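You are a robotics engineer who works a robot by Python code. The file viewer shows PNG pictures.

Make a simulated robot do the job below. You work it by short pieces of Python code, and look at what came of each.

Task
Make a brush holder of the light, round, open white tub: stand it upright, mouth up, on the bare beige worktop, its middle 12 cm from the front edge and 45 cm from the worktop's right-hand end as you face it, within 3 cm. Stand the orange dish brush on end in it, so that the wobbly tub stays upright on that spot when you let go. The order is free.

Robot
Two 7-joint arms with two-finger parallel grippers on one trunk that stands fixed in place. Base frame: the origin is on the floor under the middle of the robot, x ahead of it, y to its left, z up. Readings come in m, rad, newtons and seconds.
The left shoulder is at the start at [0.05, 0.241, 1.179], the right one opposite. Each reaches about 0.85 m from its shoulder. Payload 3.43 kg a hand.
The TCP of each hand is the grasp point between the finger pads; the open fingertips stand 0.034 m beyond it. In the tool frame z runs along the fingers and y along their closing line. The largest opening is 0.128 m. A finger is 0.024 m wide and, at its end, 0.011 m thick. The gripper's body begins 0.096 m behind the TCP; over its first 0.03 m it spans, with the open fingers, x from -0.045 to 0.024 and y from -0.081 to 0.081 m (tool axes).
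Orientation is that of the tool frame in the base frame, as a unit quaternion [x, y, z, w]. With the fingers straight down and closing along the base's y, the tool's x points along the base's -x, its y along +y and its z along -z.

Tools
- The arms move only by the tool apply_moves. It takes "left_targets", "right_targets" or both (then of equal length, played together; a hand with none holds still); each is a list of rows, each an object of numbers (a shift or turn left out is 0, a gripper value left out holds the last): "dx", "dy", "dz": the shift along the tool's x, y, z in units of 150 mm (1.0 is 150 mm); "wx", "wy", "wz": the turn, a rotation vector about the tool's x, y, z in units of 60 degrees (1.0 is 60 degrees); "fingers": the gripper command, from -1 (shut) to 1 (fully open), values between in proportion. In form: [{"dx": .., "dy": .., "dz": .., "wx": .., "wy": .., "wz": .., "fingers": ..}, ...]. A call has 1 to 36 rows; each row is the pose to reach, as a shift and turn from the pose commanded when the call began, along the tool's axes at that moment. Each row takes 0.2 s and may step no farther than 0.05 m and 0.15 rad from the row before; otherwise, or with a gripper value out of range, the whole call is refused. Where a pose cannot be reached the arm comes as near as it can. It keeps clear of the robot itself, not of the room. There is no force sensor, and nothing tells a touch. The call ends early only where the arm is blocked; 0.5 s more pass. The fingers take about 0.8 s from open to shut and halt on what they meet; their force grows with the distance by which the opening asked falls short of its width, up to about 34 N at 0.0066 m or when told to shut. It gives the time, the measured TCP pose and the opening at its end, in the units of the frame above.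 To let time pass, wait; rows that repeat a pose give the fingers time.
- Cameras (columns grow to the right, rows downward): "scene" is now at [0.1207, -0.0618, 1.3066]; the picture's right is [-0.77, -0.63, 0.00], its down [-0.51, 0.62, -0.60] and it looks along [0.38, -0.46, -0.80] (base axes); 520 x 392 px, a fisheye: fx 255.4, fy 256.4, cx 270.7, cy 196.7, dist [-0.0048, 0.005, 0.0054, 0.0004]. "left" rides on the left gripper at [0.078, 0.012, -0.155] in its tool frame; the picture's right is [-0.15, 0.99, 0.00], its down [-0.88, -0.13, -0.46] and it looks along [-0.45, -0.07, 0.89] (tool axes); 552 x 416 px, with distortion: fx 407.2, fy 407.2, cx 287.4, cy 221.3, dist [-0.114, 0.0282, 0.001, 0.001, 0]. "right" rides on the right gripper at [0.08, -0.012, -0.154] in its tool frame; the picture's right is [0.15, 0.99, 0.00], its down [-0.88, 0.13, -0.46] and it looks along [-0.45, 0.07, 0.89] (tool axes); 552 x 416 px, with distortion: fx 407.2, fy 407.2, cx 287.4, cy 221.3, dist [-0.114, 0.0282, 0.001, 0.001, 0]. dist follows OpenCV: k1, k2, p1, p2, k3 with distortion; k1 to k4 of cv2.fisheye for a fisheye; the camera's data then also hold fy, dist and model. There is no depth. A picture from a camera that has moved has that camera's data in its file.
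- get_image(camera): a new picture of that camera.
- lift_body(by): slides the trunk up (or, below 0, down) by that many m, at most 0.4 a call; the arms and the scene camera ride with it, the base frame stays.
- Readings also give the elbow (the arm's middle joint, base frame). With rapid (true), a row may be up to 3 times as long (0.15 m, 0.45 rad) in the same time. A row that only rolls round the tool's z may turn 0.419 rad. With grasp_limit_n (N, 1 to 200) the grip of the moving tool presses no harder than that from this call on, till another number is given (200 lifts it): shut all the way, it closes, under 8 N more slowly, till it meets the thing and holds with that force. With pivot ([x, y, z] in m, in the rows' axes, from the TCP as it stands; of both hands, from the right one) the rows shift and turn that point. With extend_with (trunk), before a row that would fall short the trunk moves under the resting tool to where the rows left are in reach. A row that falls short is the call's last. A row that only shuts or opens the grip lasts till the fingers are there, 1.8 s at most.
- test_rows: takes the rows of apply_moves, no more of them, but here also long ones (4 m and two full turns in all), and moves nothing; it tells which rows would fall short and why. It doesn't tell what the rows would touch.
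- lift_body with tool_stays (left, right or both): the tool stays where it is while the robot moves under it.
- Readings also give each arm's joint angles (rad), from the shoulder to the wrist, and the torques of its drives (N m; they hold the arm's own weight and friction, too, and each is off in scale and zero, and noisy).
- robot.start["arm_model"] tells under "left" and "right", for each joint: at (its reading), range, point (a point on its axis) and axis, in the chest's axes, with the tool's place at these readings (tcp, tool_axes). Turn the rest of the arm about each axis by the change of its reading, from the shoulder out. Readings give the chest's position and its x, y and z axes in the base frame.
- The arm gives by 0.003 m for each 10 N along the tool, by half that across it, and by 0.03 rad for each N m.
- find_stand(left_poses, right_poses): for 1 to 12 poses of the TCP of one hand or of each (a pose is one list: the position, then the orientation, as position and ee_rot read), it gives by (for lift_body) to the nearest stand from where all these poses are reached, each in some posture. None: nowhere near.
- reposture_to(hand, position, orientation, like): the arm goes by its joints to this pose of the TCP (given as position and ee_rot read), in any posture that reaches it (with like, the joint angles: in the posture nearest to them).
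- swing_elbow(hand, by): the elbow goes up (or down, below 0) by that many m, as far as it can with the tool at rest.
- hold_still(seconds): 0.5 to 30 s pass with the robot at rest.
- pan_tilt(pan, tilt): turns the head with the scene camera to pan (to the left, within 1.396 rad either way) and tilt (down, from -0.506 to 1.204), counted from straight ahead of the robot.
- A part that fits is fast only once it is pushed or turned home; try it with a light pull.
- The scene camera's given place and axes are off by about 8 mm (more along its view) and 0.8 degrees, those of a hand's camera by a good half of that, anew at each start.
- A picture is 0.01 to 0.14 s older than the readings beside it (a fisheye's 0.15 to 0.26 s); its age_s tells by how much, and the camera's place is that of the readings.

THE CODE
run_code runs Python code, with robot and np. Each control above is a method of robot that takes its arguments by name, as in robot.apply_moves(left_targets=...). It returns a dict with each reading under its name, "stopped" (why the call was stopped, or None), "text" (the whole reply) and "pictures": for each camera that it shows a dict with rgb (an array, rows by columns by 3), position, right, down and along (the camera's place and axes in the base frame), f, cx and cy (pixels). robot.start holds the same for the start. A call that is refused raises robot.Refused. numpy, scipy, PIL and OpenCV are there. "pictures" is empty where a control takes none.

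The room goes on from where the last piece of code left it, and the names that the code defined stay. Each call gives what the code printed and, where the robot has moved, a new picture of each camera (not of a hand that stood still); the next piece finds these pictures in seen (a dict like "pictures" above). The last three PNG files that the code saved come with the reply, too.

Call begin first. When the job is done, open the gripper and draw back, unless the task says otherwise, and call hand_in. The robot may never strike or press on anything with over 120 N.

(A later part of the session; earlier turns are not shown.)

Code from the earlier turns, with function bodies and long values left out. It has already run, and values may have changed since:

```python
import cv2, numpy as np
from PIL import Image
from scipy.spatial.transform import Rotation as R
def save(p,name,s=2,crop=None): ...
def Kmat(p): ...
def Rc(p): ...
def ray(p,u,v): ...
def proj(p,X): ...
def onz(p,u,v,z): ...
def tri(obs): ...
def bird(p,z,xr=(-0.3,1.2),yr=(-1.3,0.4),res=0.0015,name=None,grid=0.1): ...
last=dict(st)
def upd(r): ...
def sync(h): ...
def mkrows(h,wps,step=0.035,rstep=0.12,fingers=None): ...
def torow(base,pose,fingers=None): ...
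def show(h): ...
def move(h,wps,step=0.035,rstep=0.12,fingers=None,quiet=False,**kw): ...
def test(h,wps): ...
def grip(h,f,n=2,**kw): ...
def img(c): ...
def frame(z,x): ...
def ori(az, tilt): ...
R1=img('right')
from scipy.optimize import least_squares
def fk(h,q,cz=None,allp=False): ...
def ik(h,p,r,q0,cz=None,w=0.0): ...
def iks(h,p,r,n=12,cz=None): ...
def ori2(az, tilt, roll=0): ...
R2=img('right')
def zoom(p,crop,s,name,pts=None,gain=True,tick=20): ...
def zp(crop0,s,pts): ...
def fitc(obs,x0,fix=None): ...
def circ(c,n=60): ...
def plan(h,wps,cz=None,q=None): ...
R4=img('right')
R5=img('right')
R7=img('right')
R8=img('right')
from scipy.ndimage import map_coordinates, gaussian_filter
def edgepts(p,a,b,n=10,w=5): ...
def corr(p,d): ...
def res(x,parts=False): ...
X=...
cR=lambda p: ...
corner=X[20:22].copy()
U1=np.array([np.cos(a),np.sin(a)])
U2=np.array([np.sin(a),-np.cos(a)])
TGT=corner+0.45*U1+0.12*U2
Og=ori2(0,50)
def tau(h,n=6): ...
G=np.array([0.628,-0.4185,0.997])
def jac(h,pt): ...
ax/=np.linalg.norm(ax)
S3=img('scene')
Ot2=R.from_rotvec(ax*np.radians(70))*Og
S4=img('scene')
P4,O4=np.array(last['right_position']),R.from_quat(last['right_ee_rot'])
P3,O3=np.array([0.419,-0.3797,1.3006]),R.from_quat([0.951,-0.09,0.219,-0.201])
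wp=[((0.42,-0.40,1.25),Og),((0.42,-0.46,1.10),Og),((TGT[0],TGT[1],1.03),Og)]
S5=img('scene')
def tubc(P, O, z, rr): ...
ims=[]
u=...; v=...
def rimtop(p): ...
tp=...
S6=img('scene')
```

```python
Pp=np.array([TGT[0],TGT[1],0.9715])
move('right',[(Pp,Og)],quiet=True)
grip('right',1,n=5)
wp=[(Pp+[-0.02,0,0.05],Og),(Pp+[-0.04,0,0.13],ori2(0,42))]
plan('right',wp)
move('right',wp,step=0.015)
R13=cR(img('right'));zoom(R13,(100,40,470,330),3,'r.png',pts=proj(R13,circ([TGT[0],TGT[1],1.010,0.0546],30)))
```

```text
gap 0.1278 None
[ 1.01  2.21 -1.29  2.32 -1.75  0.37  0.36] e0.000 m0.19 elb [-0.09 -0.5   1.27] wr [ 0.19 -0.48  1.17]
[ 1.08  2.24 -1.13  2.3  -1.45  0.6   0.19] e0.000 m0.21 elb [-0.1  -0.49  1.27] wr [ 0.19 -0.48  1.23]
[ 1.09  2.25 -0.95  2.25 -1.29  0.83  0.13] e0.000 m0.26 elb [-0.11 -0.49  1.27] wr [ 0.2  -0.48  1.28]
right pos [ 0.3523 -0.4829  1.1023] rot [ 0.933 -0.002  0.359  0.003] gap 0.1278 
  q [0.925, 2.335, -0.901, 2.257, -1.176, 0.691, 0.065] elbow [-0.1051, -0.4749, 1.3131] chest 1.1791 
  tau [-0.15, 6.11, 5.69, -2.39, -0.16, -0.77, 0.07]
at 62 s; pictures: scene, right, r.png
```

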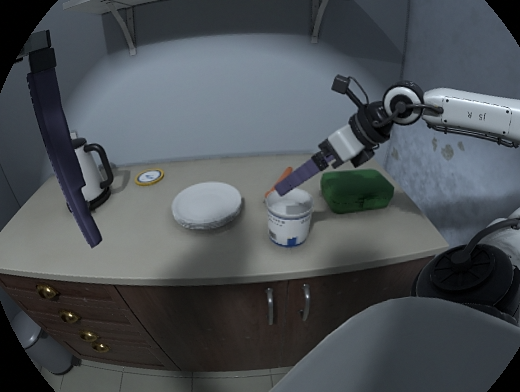

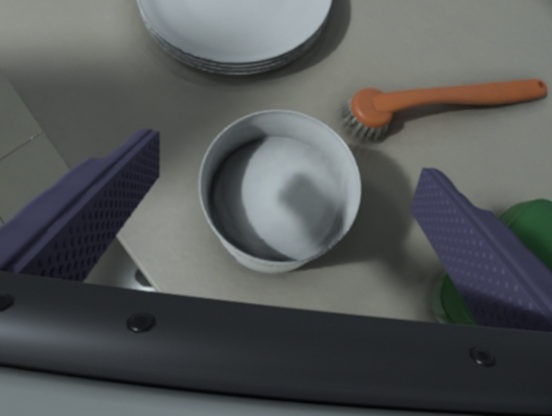

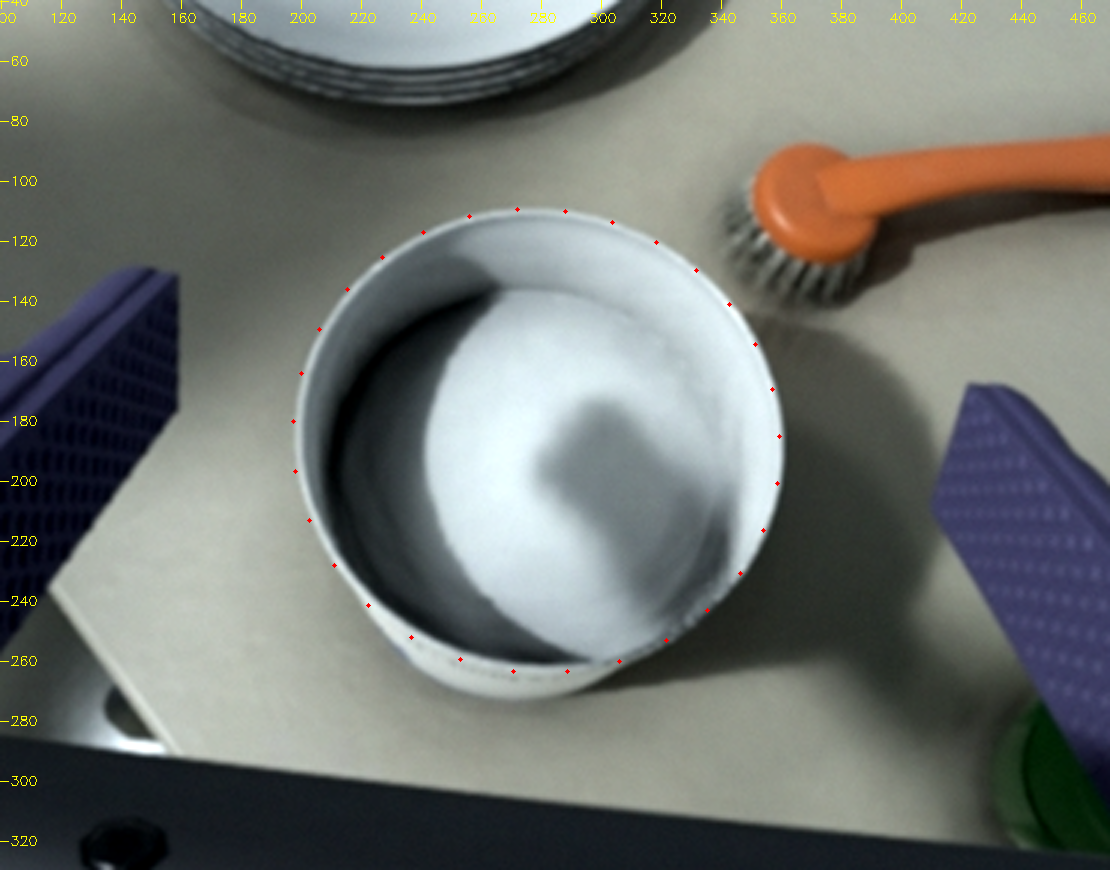

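```python
Ov=ori2(0,0)
wp=[((TGT[0],TGT[1],1.10),Ov)]
plan('right',wp)
move('right',wp,fingers=-1)
J=jac('right',np.array(last['right_position']))[:,2];print(J)
move('right',[((TGT[0],TGT[1],1.028),Ov)],step=0.012)
t0=tau('right',2)
for z in np.arange(1.024,0.99,-0.003):
    move('right',[((TGT[0],TGT[1],z),Ov)],quiet=True); t=tau('right',2)
    J=jac('right',np.array(last['right_position']))[:,2]; F=-(J@(t-t0))/(J@J)
    print('tip %.4f'%(z-0.034),np.array(last['right_position'])-[0,0,0.034],t,'F %.1f'%F)
    if F>3.5: break
zoom(img('scene'),(230,140,350,280),6,'s.png')
```

```text
[ 0.63  2.23 -0.59  2.08 -1.1   0.97  0.11] e0.000 m0.34 elb [-0.04 -0.49  1.34] wr [ 0.26 -0.48  1.31]
[ 0.24  2.23 -0.27  1.87 -0.97  1.17  0.08] e0.000 m0.34 elb [ 0.02 -0.49  1.36] wr [ 0.32 -0.48  1.33]
[-0.13  2.32 -0.06  1.63 -0.82  1.36  0.  ] e0.000 m0.25 elb [ 0.1  -0.47  1.39] wr [ 0.39 -0.48  1.34]
right pos [ 0.3928 -0.4828  1.0996] rot [ 1.    -0.002 -0.001 -0.001] gap 0.1006 
  q [-0.129, 2.218, 0.042, 1.625, -0.929, 1.443, 0.072] elbow [0.0946, -0.4864, 1.3643] chest 1.1804 
  tau [7.19, 10.5, 5.88, -3.95, -0.01, 0.14, -0.03]
[ 0.3428  0.2396  0.2547 -0.1797  0.0005  0.0005 -0.0001]
right pos [ 0.3923 -0.4839  1.0289] rot [ 1.    -0.002  0.     0.   ] gap 0.0648 
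  q [-0.195, 2.147, -0.019, 1.721, -1.025, 1.279, 0.124] elbow [0.1018, -0.5023, 1.339] chest 1.1804 
  tau [8.0, 9.71, 5.32, -2.95, -0.15, -0.01, 0.06]
tip 0.9900 [ 0.3926 -0.484   0.9898] [ 7.405 10.195  5.71  -3.12  -0.035  0.055  0.02 ] F 0.1
tip 0.9870 [ 0.3941 -0.4846  0.9884] [ 7.385 10.265  5.695 -2.97  -0.05   0.035  0.015] F 0.1
tip 0.9840 [ 0.3931 -0.485   0.9832] [ 7.4   10.165  5.73  -3.155 -0.05   0.04   0.025] F 0.1
tip 0.9810 [ 0.3929 -0.4842  0.9814] [ 7.59  10.055  5.76  -2.925 -0.06   0.035  0.015] F 0.0
tip 0.9780 [ 0.3932 -0.4829  0.9779] [ 7.805 10.085  5.575 -3.125 -0.045  0.025  0.025] F -0.2
tip 0.9750 [ 0.3922 -0.4837  0.9761] [ 7.79  10.195  5.645 -2.885 -0.055  0.035  0.01 ] F -0.2
tip 0.9720 [ 0.393  -0.4831  0.9735] [ 7.75  10.28   5.625 -3.07  -0.075  0.05   0.045] F -0.3
tip 0.9690 [ 0.3928 -0.4841  0.97  ] [ 7.53  10.3    5.635 -2.89  -0.01   0.055  0.025] F 0.0
tip 0.9660 [ 0.3928 -0.4824  0.9668] [ 7.555 10.08   5.685 -2.955 -0.05   0.035  0.03 ] F 0.1
tip 0.9630 [ 0.3926 -0.4833  0.9642] [ 7.635 10.265  5.66  -2.98  -0.04   0.055  0.02 ] F -0.2
tip 0.9600 [ 0.3936 -0.4826  0.9619] [ 7.725 10.     5.71  -2.955 -0.07   0.06   0.035] F -0.1
tip 0.9570 [ 0.3931 -0.4827  0.9567] [ 7.925  9.97   5.69  -2.875 -0.045  0.045  0.045] F -0.3
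at 87 s; pictures: scene, right, s.png
```

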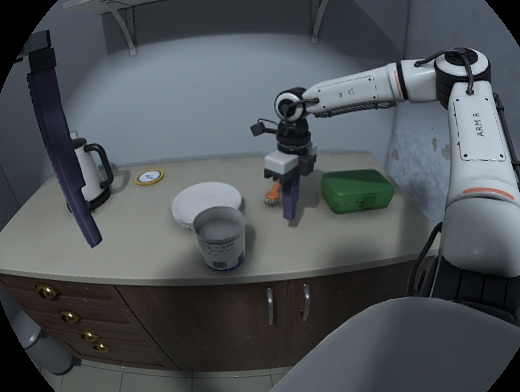

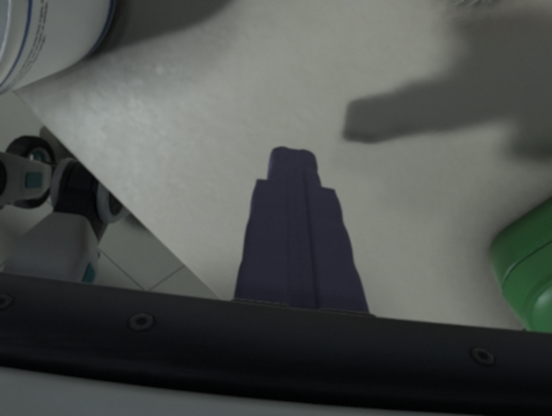

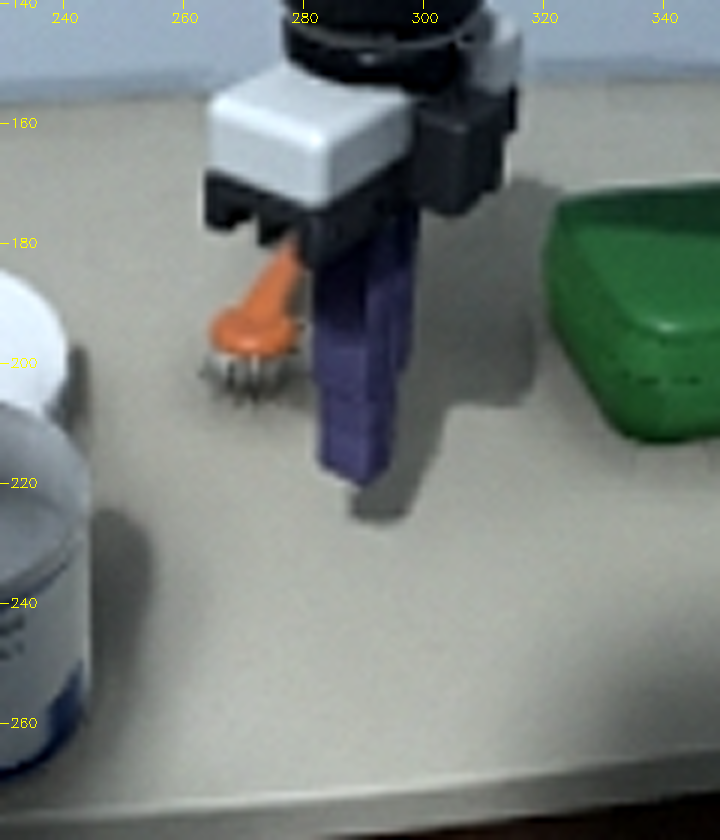

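```python
move('right',[((TGT[0],TGT[1],1.13),Ov)],step=0.025,quiet=True)
wp=[((0.42,-0.40,1.18),ori2(20,35))]
plan('right',wp)
move('right',wp)
grip('right',1,n=1)
R14=cR(img('right'));S7=img('scene')
zoom(R14,(0,0,552,330),2,'r.png',pts=proj(R14,circ(X[10:14],30)))
Image.fromarray(np.vstack([zoom(S6,(130,150,410,300),4,None),zoom(S7,(130,150,410,300),4,None)])).save('s.png')
```

```text
[ 0.07  2.17  0.06  1.72 -0.95  1.4   0.04] e0.000 m0.40 elb [ 0.06 -0.5   1.36] wr [ 0.36 -0.47  1.38]
[ 0.26  2.07  0.01  1.85 -1.    1.29  0.03] e0.000 m0.49 elb [ 0.03 -0.51  1.33] wr [ 0.32 -0.45  1.38]
[ 0.47  1.98 -0.08  1.97 -1.05  1.18 -0.01] e0.000 m0.55 elb [ 0.01 -0.53  1.3 ] wr [ 0.29 -0.45  1.37]
right pos [ 0.4206 -0.4003  1.1813] rot [ 0.938  0.167  0.299 -0.052] gap 0.0 
  q [0.476, 1.962, -0.07, 1.962, -1.068, 1.197, -0.009] elbow [0.0109, -0.5288, 1.2905] chest 1.1804 
  tau [3.77, 8.57, 6.06, -3.14, 0.02, -0.54, -0.03]
gap 0.1279 None
at 92 s; pictures: scene, right, r.png, s.png
```

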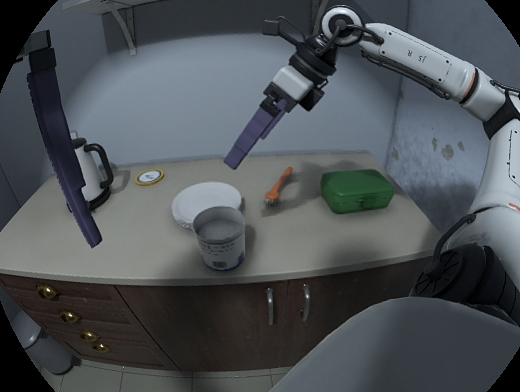

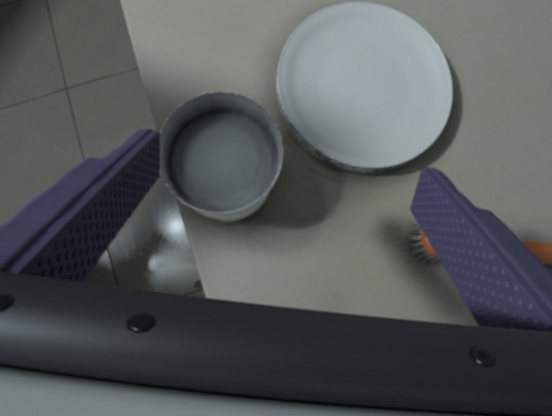

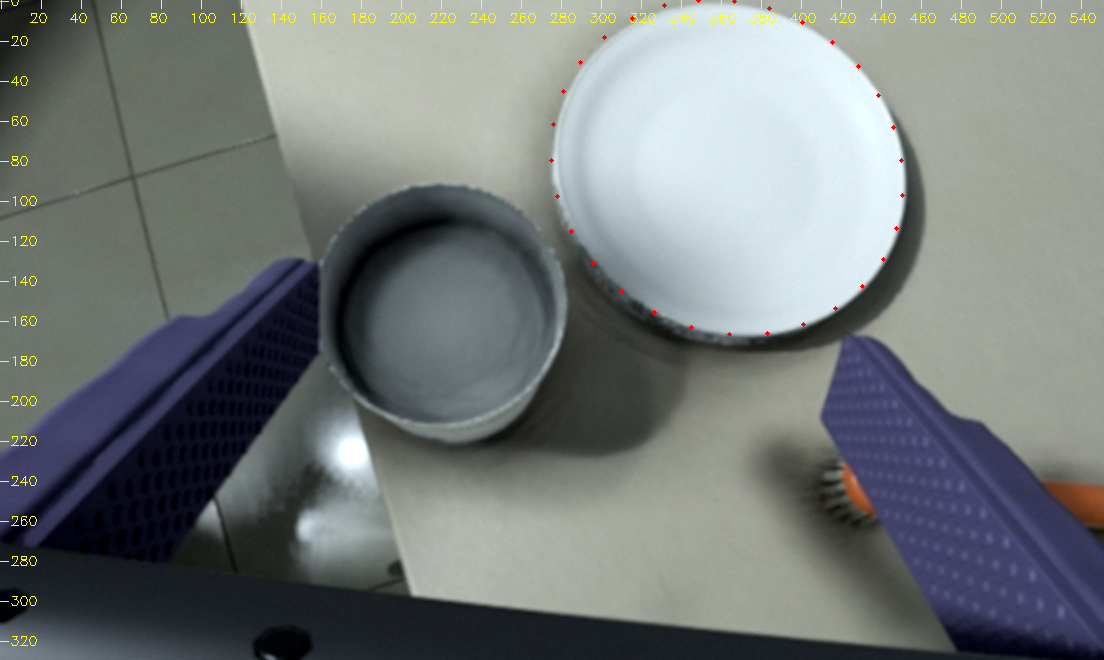

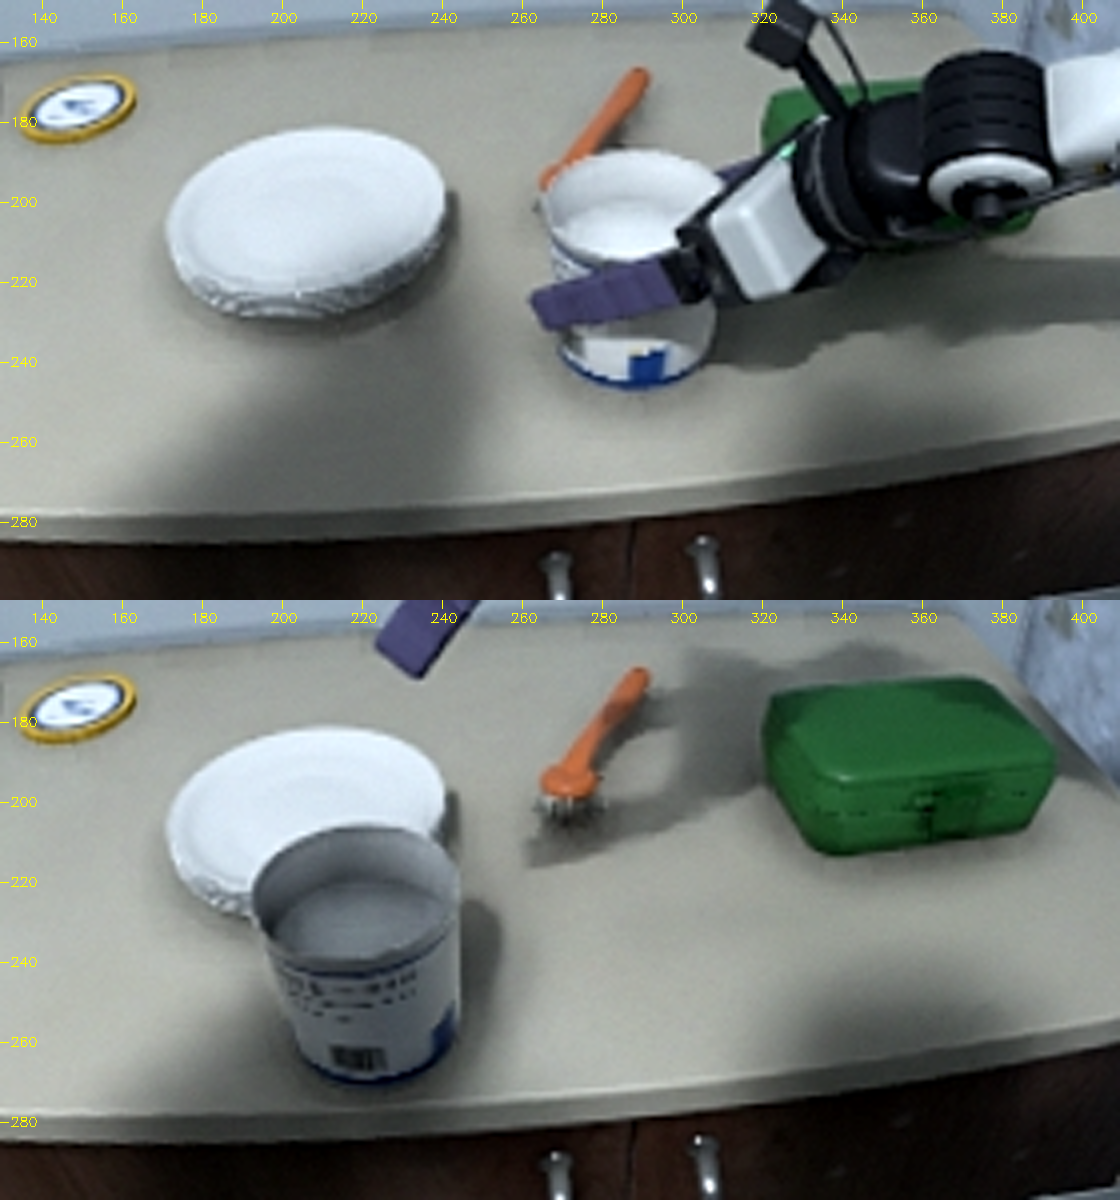

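```python
def refine_circle(p,c,w=5,n=48,fixz=True,mask=None,it=3,verbose=True):
    g=gaussian_filter(p['rgb'].astype(float).mean(2),0.7); c=np.array(c,float)
    for _ in range(it):
        uv=proj(p,circ(c,n)); c2=c.copy();c2[3]+=0.001; nn=proj(p,circ(c2,n))-uv; nn/=np.linalg.norm(nn,axis=1)[:,None]
        s=np.arange(-w,w+.01,0.2); pts=[]
        for a,b in zip(uv,nn):
            if not(5<a[0]<546 and 5<a[1]<270+a[0]*0.108-8): continue
            if mask is not None and not mask(a): continue
            q=a+s[:,None]*b; pr=map_coordinates(g,[q[:,1],q[:,0]],order=1)
            gr=np.gradient(pr); i=np.argmax(-gr)
            if -gr[i]>0.5: pts.append(q[i])
        Xs=np.array([onz(p,u,v,c[2]) for u,v in pts])
        so=least_squares(lambda x:(np.hypot(Xs[:,0]-x[0],Xs[:,1]-x[1])-x[2])*1000,[c[0],c[1],c[3]],loss='cauchy',f_scale=0.5)
        c[[0,1,3]]=so.x; w=max(3,w*0.6)
    if verbose: print('circle',c,len(pts),'med res',np.median(np.abs(so.fun)))
    return c
def uvw(P): return np.array([(P[:2]-corner)@U1,(P[:2]-corner)@U2])
c0,e=fitc([(R14,zp((0,0),2,[(440,183),(567,300),(450,426),(350,222),(350,392),(530,215)]))],[.46,-.33,1.01,.055],fix={2:1.010});print(c0,e,uvw(c0))
c1=refine_circle(R14,c0,3)
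print(refine_circle(R13,[TGT[0],TGT[1],1.01,.0546],3),TGT)
Og2=ori2(25,50); G=np.array([c0[0],c0[1],0.972]); zt=Og2.apply([0,0,1])
wp=[(G-0.1*zt+[0,0,0.05],Og2),(G-0.1*zt,Og2)]
plan('right',wp+[(G,Og2),(G+[0,0,0.03],Og2),((TGT[0],TGT[1],1.0),Og2)])
```

```text
[ 0.4654 -0.3305  1.01    0.0543] [-0.1 -0.4 -0.2 -0.4  0.5  0.7] [0.6086 0.0631]
circle [ 0.4649 -0.3298  1.01    0.0548] 32 med res 0.3288385965955487
circle [ 0.3929 -0.4832  1.01    0.0549] 47 med res 0.1517956140636434
[ 0.3929 -0.4832  1.01    0.0549] [ 0.393  -0.4827]
[ 0.74  2.06 -0.52  2.18 -1.05  0.85 -0.1 ] e0.000 m0.34 elb [-0.03 -0.52  1.29] wr [ 0.26 -0.44  1.31]
[ 0.86  2.12 -0.86  2.34 -1.08  0.52 -0.24] e0.000 m0.17 elb [-0.06 -0.51  1.29] wr [ 0.23 -0.44  1.24]
[ 0.77  2.09 -0.99  2.36 -1.21  0.35 -0.23] e0.000 m0.15 elb [-0.04 -0.52  1.29] wr [ 0.23 -0.44  1.19]
[ 0.73  1.88 -0.97  2.31 -1.66  0.39  0.15] e0.000 m0.21 elb [ 0.01 -0.54  1.25] wr [ 0.27 -0.42  1.16]
[ 0.72  1.67 -0.98  2.22 -1.92  0.47  0.33] e0.000 m0.29 elb [ 0.05 -0.55  1.2 ] wr [ 0.3  -0.41  1.12]
[ 0.76  1.7  -0.92  2.24 -1.8   0.54  0.27] e0.000 m0.28 elb [ 0.04 -0.55  1.21] wr [ 0.3  -0.41  1.15]
[ 0.86  1.86 -1.09  2.19 -1.41  0.42 -0.16] e0.000 m0.32 elb [ 0.   -0.54  1.23] wr [ 0.28 -0.46  1.15]
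[ 1.07  1.96 -1.32  2.11 -1.06  0.49 -0.59] e0.000 m0.41 elb [-0.04 -0.54  1.23] wr [ 0.25 -0.51  1.15]
[ 1.23  2.03 -1.46  1.99 -0.86  0.62 -0.87] e0.000 m0.52 elb [-0.06 -0.53  1.22] wr [ 0.23 -0.56  1.15]
at 92 s; pictures: none, as the robot has not moved
```

```python
assert last['right_finger_gap']>0.126
Og2=ori2(15,48); G=np.array([0.465,-0.330,0.972]); zt=Og2.apply([0,0,1])
move('right',[(G-0.1*zt+[0,0,0.05],Og2),(G-0.1*zt,Og2)],step=0.025)
R15=cR(img('right')); c1=refine_circle(R15,[0.465,-0.33,1.01,.0548],5)
zoom(R15,(100,0,470,330),3,'r.png',pts=proj(R15,circ(c1,30)))
```

```text
right pos [ 0.3928 -0.3487  1.0383] rot [ 0.906  0.12   0.403 -0.055] gap 0.1279 
  q [0.75, 2.082, -0.88, 2.494, -1.82, 0.457, 0.562] elbow [-0.0355, -0.5173, 1.2895] chest 1.1804 
  tau [2.49, 6.95, 5.63, -1.22, -0.2, -0.57, -0.05]
circle [ 0.4651 -0.3288  1.01    0.0546] 23 med res 0.13507208655103714
at 94 s; pictures: scene, right, r.png
```

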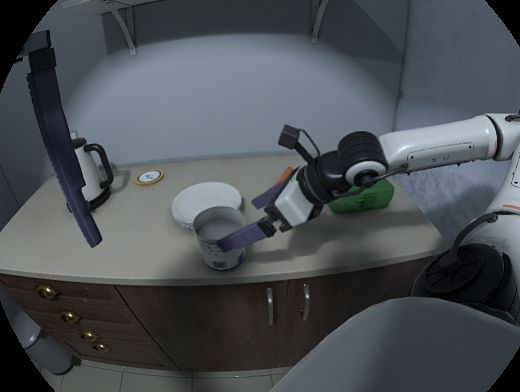

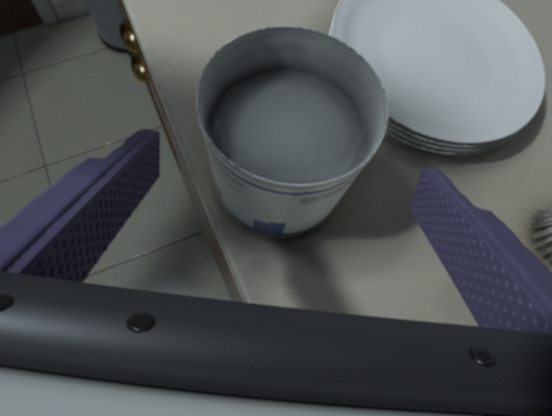

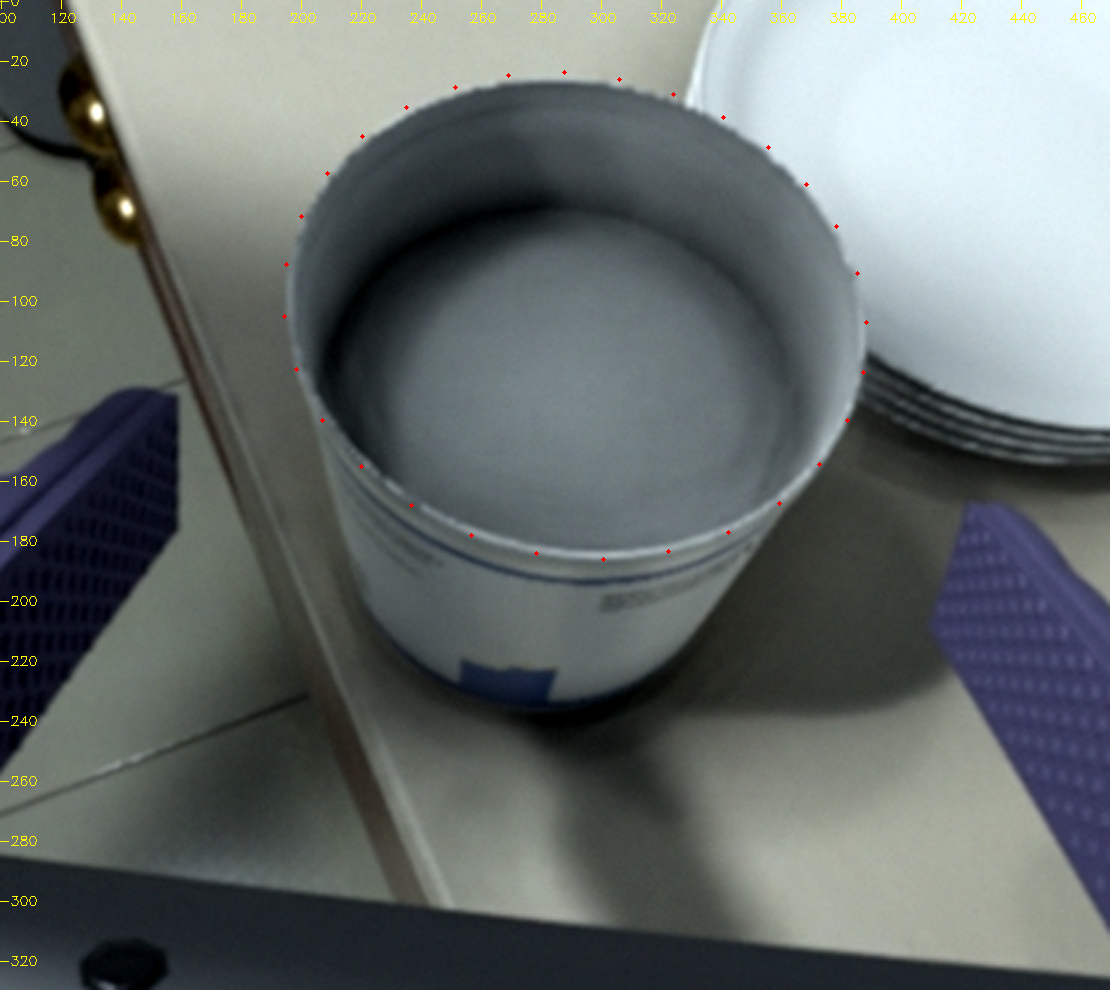

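```python
G=np.array([0.4645,-0.3300,0.972])
move('right',[(G,Og2)],step=0.012)
R16=cR(img('right'));zoom(R16,(60,10,500,330),2,'r.png',pts=proj(R16,circ(c1,30)))
```

```text
right pos [ 0.4644 -0.3297  0.9718] rot [ 0.905  0.12   0.403 -0.055] gap 0.1279 
  q [0.677, 1.628, -0.895, 2.306, -2.222, 0.665, 0.745] elbow [0.0567, -0.5525, 1.1924] chest 1.1804 
  tau [5.03, 7.3, 6.03, 0.32, -0.5, -0.67, 0.06]
at 96 s; pictures: scene, right, r.png
```

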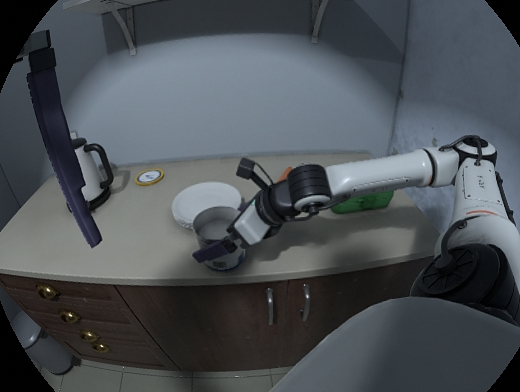

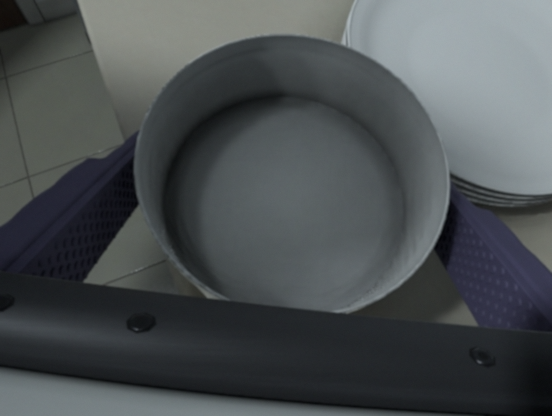

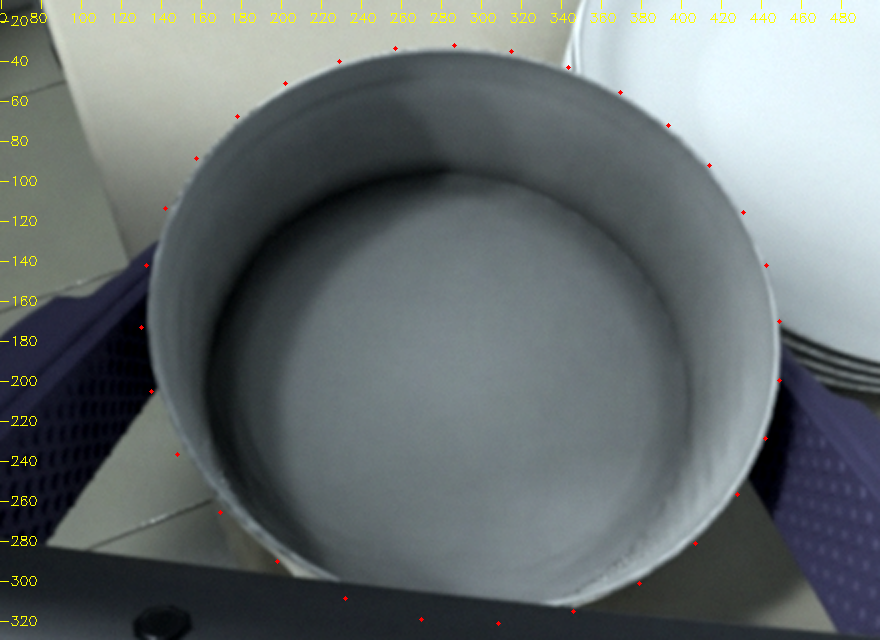

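```python
grip('right',-1,n=6,grasp_limit_n=10)
assert 0.10<last['right_finger_gap']<0.112
move('right',[(G+[0,0,0.03],Og2)],step=0.012,quiet=True)
move('right',[((TGT[0],TGT[1],1.0),ori2(5,48))],step=0.02)
move('right',[((TGT[0],TGT[1],0.977),ori2(5,48))],step=0.008,quiet=True)
t0=tau('right',2)
for z in (0.974,0.972,0.9705):
    move('right',[((TGT[0],TGT[1],z),None)],quiet=True); t=tau('right',2)
    J=jac('right',np.array(last['right_position']))[:,2]; F=-(J@(t-t0))/(J@J)
    print(z,last['right_position'],'F %.1f'%F)
    if F>1.0: break
```

```text
gap 0.1063 None
right pos [ 0.3928 -0.4838  1.0013] rot [ 0.912  0.038  0.407 -0.019] gap 0.1063 
  q [0.663, 2.169, -1.117, 2.213, -1.433, 0.187, 0.073] elbow [-0.0439, -0.5043, 1.3122] chest 1.1801 
  tau [1.68, 8.52, 6.14, -1.78, -0.12, -0.79, 0.07]
0.974 [0.3929, -0.4824, 0.9744] F 0.3
0.972 [0.3919, -0.4846, 0.9739] F 0.7
0.9705 [0.3921, -0.4845, 0.9736] F 3.1
at 109 s; pictures: scene, right
```

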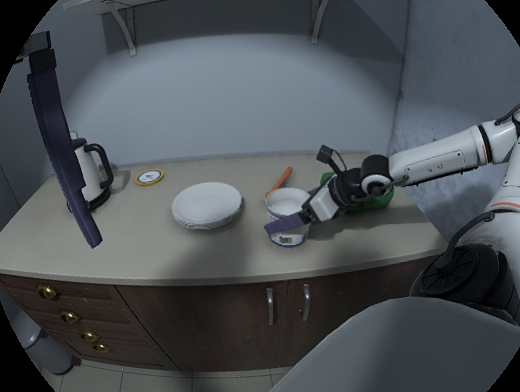

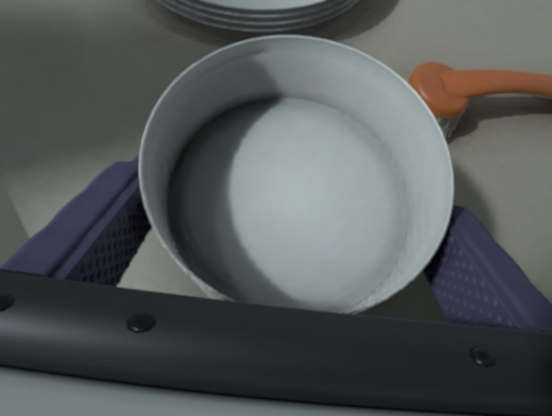

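```python
Pp=np.array([TGT[0],TGT[1],0.973])
move('right',[(Pp,None)],quiet=True)
grip('right',1,n=5); assert last['right_finger_gap']>0.126
move('right',[(Pp+[-0.02,0,0.05],None),(Pp+[-0.04,0,0.13],ori2(0,42))],step=0.015)
R17=cR(img('right')); c1=refine_circle(R17,[TGT[0],TGT[1],1.01,.0548],5); print(uvw(c1))
move('right',[((c1[0],c1[1],1.10),Ov)],quiet=True)
for i in range(4):
    grip('right',-1,n=2)
    if last['right_finger_gap']<0.002: break
assert last['right_finger_gap']<0.002
move('right',[((c1[0],c1[1],1.055),Ov)],step=0.012)
```

```text
gap 0.128 None
right pos [ 0.3527 -0.4826  1.1046] rot [ 0.934 -0.003  0.358  0.   ] gap 0.128 
  q [0.833, 2.386, -0.864, 2.251, -1.08, 0.628, 0.005] elbow [-0.1012, -0.4648, 1.333] chest 1.1776 
  tau [-0.5, 6.87, 5.39, -3.22, -0.14, -0.74, 0.07]
circle [ 0.3926 -0.4821  1.01    0.0549] 45 med res 0.11771476025600192
[0.4502 0.1193]
gap 0.0472 None
gap 0.0319 None
gap 0.0167 None
gap 0.0 None
right pos [ 0.3926 -0.4834  1.055 ] rot [ 1.    -0.001  0.    -0.002] gap 0.0 
  q [-0.164, 2.265, -0.082, 1.691, -0.887, 1.267, 0.042] elbow [0.1012, -0.4815, 1.3675] chest 1.1776 
  tau [7.13, 9.37, 5.4, -3.64, -0.08, -0.02, 0.05]
at 125 s; pictures: scene, right
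```

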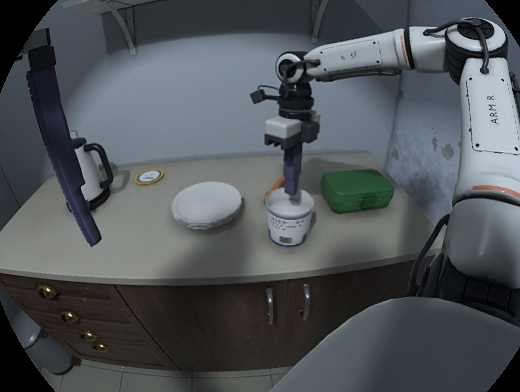

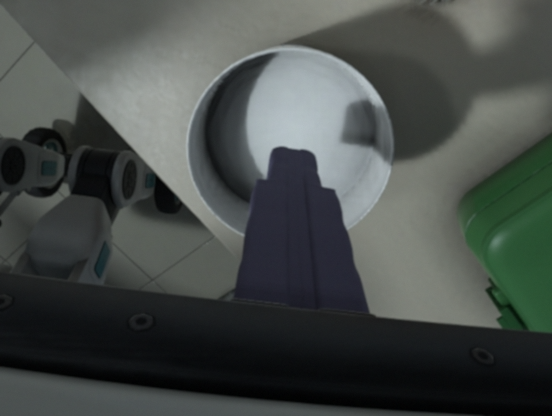

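```python
def probe(h,xy,zs,O=None,thr=2.0,off=0.034,n=2):
    t0=tau(h,n)
    for z in zs:
        move(h,[((xy[0],xy[1],z),O)],quiet=True); t=tau(h,n)
        J=jac(h,np.array(last[h+'_position']))[:,2]; F=-(J@(t-t0))/(J@J)
        print('cmd tip %.4f'%(z-off),np.array(last[h+'_position'])-[0,0,off],'F %.1f'%F)
        if F>thr: return True
    return False
move('right',[((c1[0],c1[1],1.028),Ov)],step=0.006,quiet=True)
hit=probe('right',c1,np.arange(1.025,0.995,-0.003))
print(hit)
```

```text
cmd tip 0.9910 [ 0.3936 -0.4825  0.9923] F 0.1
cmd tip 0.9880 [ 0.3917 -0.483   0.9895] F 0.4
cmd tip 0.9850 [ 0.3922 -0.4827  0.9854] F 0.1
cmd tip 0.9820 [ 0.3922 -0.4824  0.9835] F 0.1
cmd tip 0.9790 [ 0.3915 -0.4838  0.979 ] F -0.2
cmd tip 0.9760 [ 0.3914 -0.4834  0.9776] F 0.1
cmd tip 0.9730 [ 0.3927 -0.484   0.9734] F 0.1
cmd tip 0.9700 [ 0.3917 -0.4825  0.9717] F 0.2
cmd tip 0.9670 [ 0.3919 -0.4834  0.9675] F -0.0
cmd tip 0.9640 [ 0.3923 -0.4817  0.9655] F -0.1
False
at 142 s; pictures: scene, right
```

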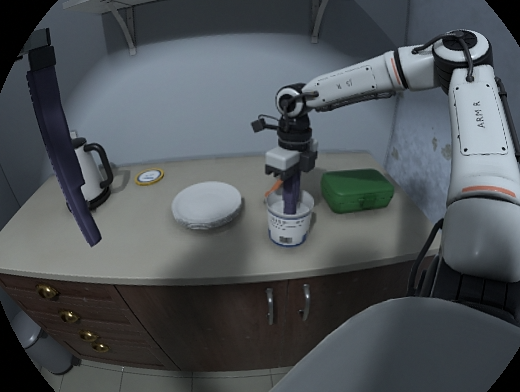

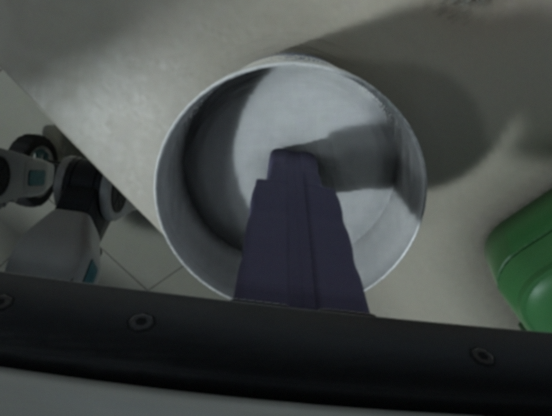

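```python
hit=probe('right',c1,np.arange(0.994,0.955,-0.003))
print(hit); p=img('right'); zoom(p,(140,40,440,320),3,'r.png')
```

```text
cmd tip 0.9600 [ 0.3931 -0.4832  0.9602] F -0.1
cmd tip 0.9570 [ 0.3932 -0.4828  0.9587] F 0.0
cmd tip 0.9540 [ 0.3923 -0.4837  0.9551] F 0.1
cmd tip 0.9510 [ 0.3922 -0.4839  0.9524] F -0.1
cmd tip 0.9480 [ 0.3925 -0.4837  0.9492] F -0.4
cmd tip 0.9450 [ 0.3931 -0.483   0.9456] F 0.1
cmd tip 0.9420 [ 0.3927 -0.484   0.9432] F -0.0
cmd tip 0.9390 [ 0.3917 -0.4811  0.9395] F 0.1
cmd tip 0.9360 [ 0.3914 -0.4811  0.9371] F -0.4
cmd tip 0.9330 [ 0.3923 -0.4826  0.9342] F -0.2
cmd tip 0.9300 [ 0.3915 -0.4816  0.9312] F -0.2
cmd tip 0.9270 [ 0.3931 -0.4838  0.9285] F -0.1
cmd tip 0.9240 [ 0.3934 -0.4829  0.925 ] F -0.3
cmd tip 0.9210 [ 0.392  -0.4827  0.9215] F -0.0
False
at 164 s; pictures: scene, right, r.png
```

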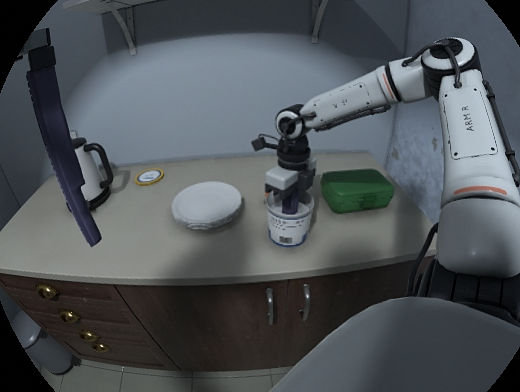

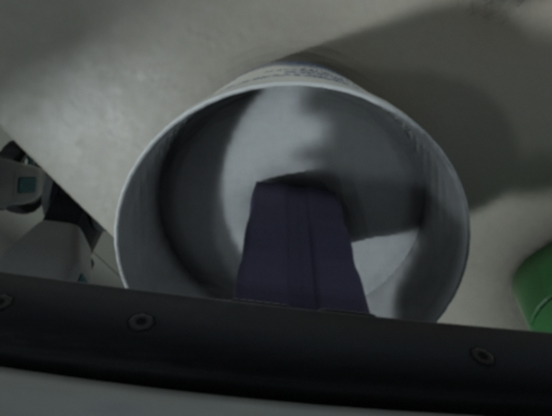

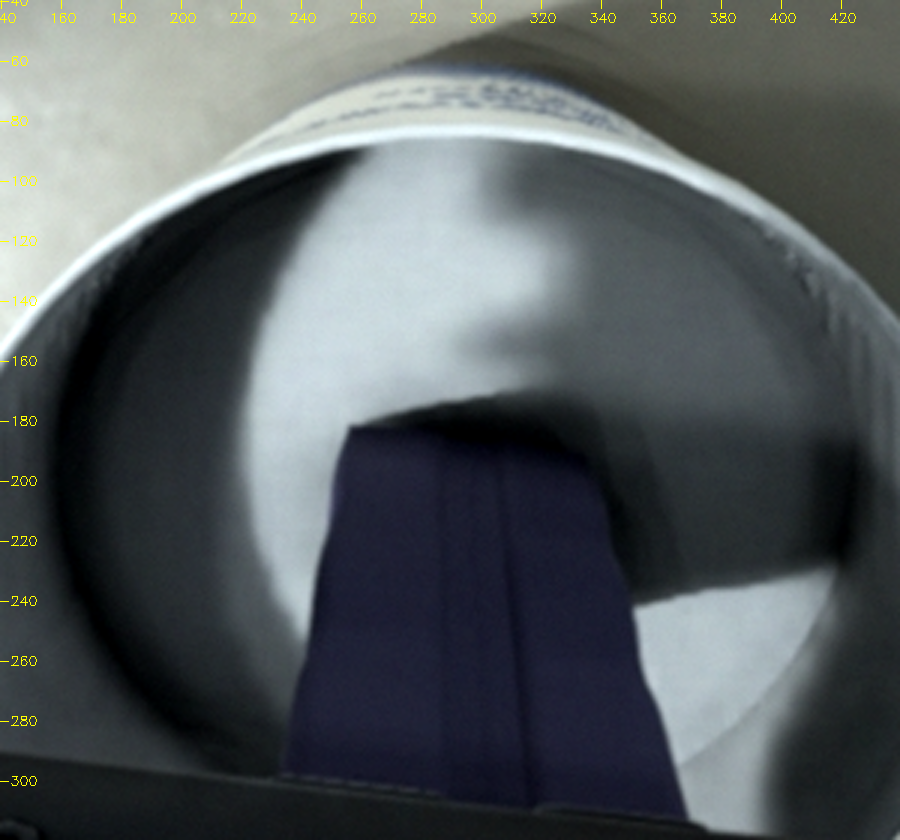

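```python
hit=probe('right',c1,np.arange(0.952,0.932,-0.0025),thr=1.5)
print(hit)
move('right',[((c1[0],c1[1],1.10),Ov)],step=0.012)
grip('right',1,n=2)
R18=cR(img('right')); c1=refine_circle(R18,[TGT[0],TGT[1],1.01,.0548],5); print(uvw(c1))
```

```text
cmd tip 0.9180 [ 0.3919 -0.4834  0.9186] F -0.4
cmd tip 0.9155 [ 0.3912 -0.4828  0.9163] F -0.0
cmd tip 0.9130 [ 0.3918 -0.483   0.913 ] F 0.1
cmd tip 0.9105 [ 0.3931 -0.4821  0.9122] F 0.1
cmd tip 0.9080 [ 0.3913 -0.4835  0.909 ] F -0.2
cmd tip 0.9055 [ 0.3923 -0.4835  0.9053] F 0.1
cmd tip 0.9030 [ 0.3916 -0.4831  0.9039] F 0.1
cmd tip 0.9005 [ 0.3916 -0.4831  0.9038] F 2.9
True
right pos [ 0.3919 -0.4829  1.1007] rot [ 1.     0.     0.    -0.002] gap 0.0 
  q [-0.117, 2.295, -0.042, 1.628, -0.846, 1.382, 0.016] elbow [0.0951, -0.4741, 1.3821] chest 1.1775 
  tau [6.81, 10.23, 5.41, -4.27, 0.04, 0.14, 0.05]
gap 0.1278 None
circle [ 0.395  -0.4816  1.01    0.0547] 48 med res 0.13173794262533872
[0.4522 0.1207]
at 182 s; pictures: scene, right
```

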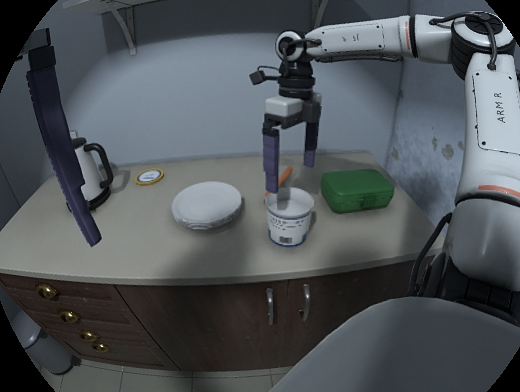

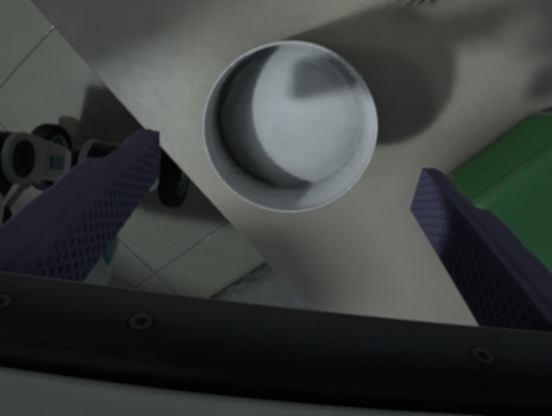

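```python
def omask(p):
    im=p['rgb'].astype('f4'); return ((im[...,0]-im[...,2])/(im.sum(2)+20))
H0=X[17:20].copy(); Hh=X[14:17].copy(); A=(Hh-H0)*[1,1,0];A/=np.linalg.norm(A); Bv=np.cross([0,0,1],A)
views=[cR(R2),cR(R4),cR(R5),cR(R7),cR(R8),R13,R17,cR(R1)]
aa=np.arange(-0.035,0.24,0.001);bb=np.arange(-0.03,0.0301,0.001);zz=np.arange(0.90,0.965,0.001)
Ag,Bg,Zg=np.meshgrid(aa,bb,zz,indexing='ij')
PP=np.stack([H0[0]+Ag*A[0]+Bg*Bv[0],H0[1]+Ag*A[1]+Bg*Bv[1],Zg],-1).reshape(-1,3)
def fproj(p,P):
    c=(P-p['position'])@Rc(p);a=c[:,0]/c[:,2];b=c[:,1]/c[:,2];r2=a*a+b*b;k=p['dist']
    if p['model']=='fisheye':
        r=np.sqrt(r2)+1e-9;t=np.arctan(r);td=t*(1+k[0]*t**2+k[1]*t**4+k[2]*t**6+k[3]*t**8);u=a*td/r;v=b*td/r
    else:
        f=1+k[0]*r2+k[1]*r2**2;u=a*f+2*k[2]*a*b+k[3]*(r2+2*a*a);v=b*f+k[2]*(r2+2*b*b)+2*k[3]*a*b
    return u*p['f']+p['cx'],v*p['fy']+p['cy']
occ=np.zeros((416,552),'u1')
cv2.fillPoly(occ,[np.array([(0,222),(85,155),(145,124),(163,128),(163,180),(90,280),(470,320),(406,210),(420,163),(440,165),(552,265),(552,416),(0,416)])],1)
keep=np.ones(len(PP),bool);cnt=np.zeros(len(PP))
for p in views:
    u,v=fproj(p,PP); ins=(u>1)&(u<550)&(v>1)&(v<414); ui=np.clip(np.round(u),0,551).astype(int);vi=np.clip(np.round(v),0,415).astype(int)
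    m=cv2.dilate((omask(p)>0.17).astype('u1'),np.ones((2,2)))>0
    vis=ins&(occ[vi,ui]==0); keep&=~vis|m[vi,ui]; cnt+=vis
V=(keep&(cnt>=3)).reshape(Ag.shape)
side=V.any(1).T[::-1]; top=V.any(2).T
Image.fromarray(cv2.resize(np.vstack([side,top]).astype('u1')*255,None,fx=5,fy=5,interpolation=0)).save('c.png')
for a in np.arange(-0.02,0.23,0.02):
    i=np.argmin(abs(aa-a)); s=V[i]
    if s.any():
        bi,zi=np.nonzero(s); print('a %.2f  b %.3f..%.3f  z %.3f..%.3f  cen %.4f %.4f'%(a,bb[bi.min()],bb[bi.max()],zz[zi.min()],zz[zi.max()],bb[bi].mean(),zz[zi].mean()))
print(A,np.degrees(np.arctan2(A[1],A[0])))
```

```text
a -0.02  b -0.012..0.003  z 0.937..0.964  cen -0.0044 0.9514
a 0.00  b -0.021..0.018  z 0.900..0.964  cen -0.0015 0.9320
a 0.02  b -0.012..0.014  z 0.900..0.964  cen -0.0003 0.9273
a 0.04  b -0.011..0.007  z 0.901..0.960  cen -0.0009 0.9335
a 0.06  b -0.009..0.006  z 0.909..0.952  cen -0.0012 0.9316
a 0.08  b -0.009..0.006  z 0.911..0.949  cen -0.0016 0.9298
a 0.10  b -0.010..0.006  z 0.903..0.950  cen -0.0020 0.9260
a 0.12  b -0.012..0.008  z 0.900..0.948  cen -0.0023 0.9222
a 0.14  b -0.013..0.009  z 0.900..0.948  cen -0.0029 0.9192
a 0.16  b -0.013..0.009  z 0.900..0.945  cen -0.0027 0.9169
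a 0.18  b -0.011..0.009  z 0.900..0.943  cen -0.0028 0.9157
a 0.20  b -0.013..0.008  z 0.900..0.933  cen -0.0033 0.9138
a 0.22  b -0.010..0.009  z 0.900..0.914  cen -0.0015 0.9056
[ 0.3529 -0.9357 -0.    ] -69.33390421924837
at 182 s; pictures: c.png
```

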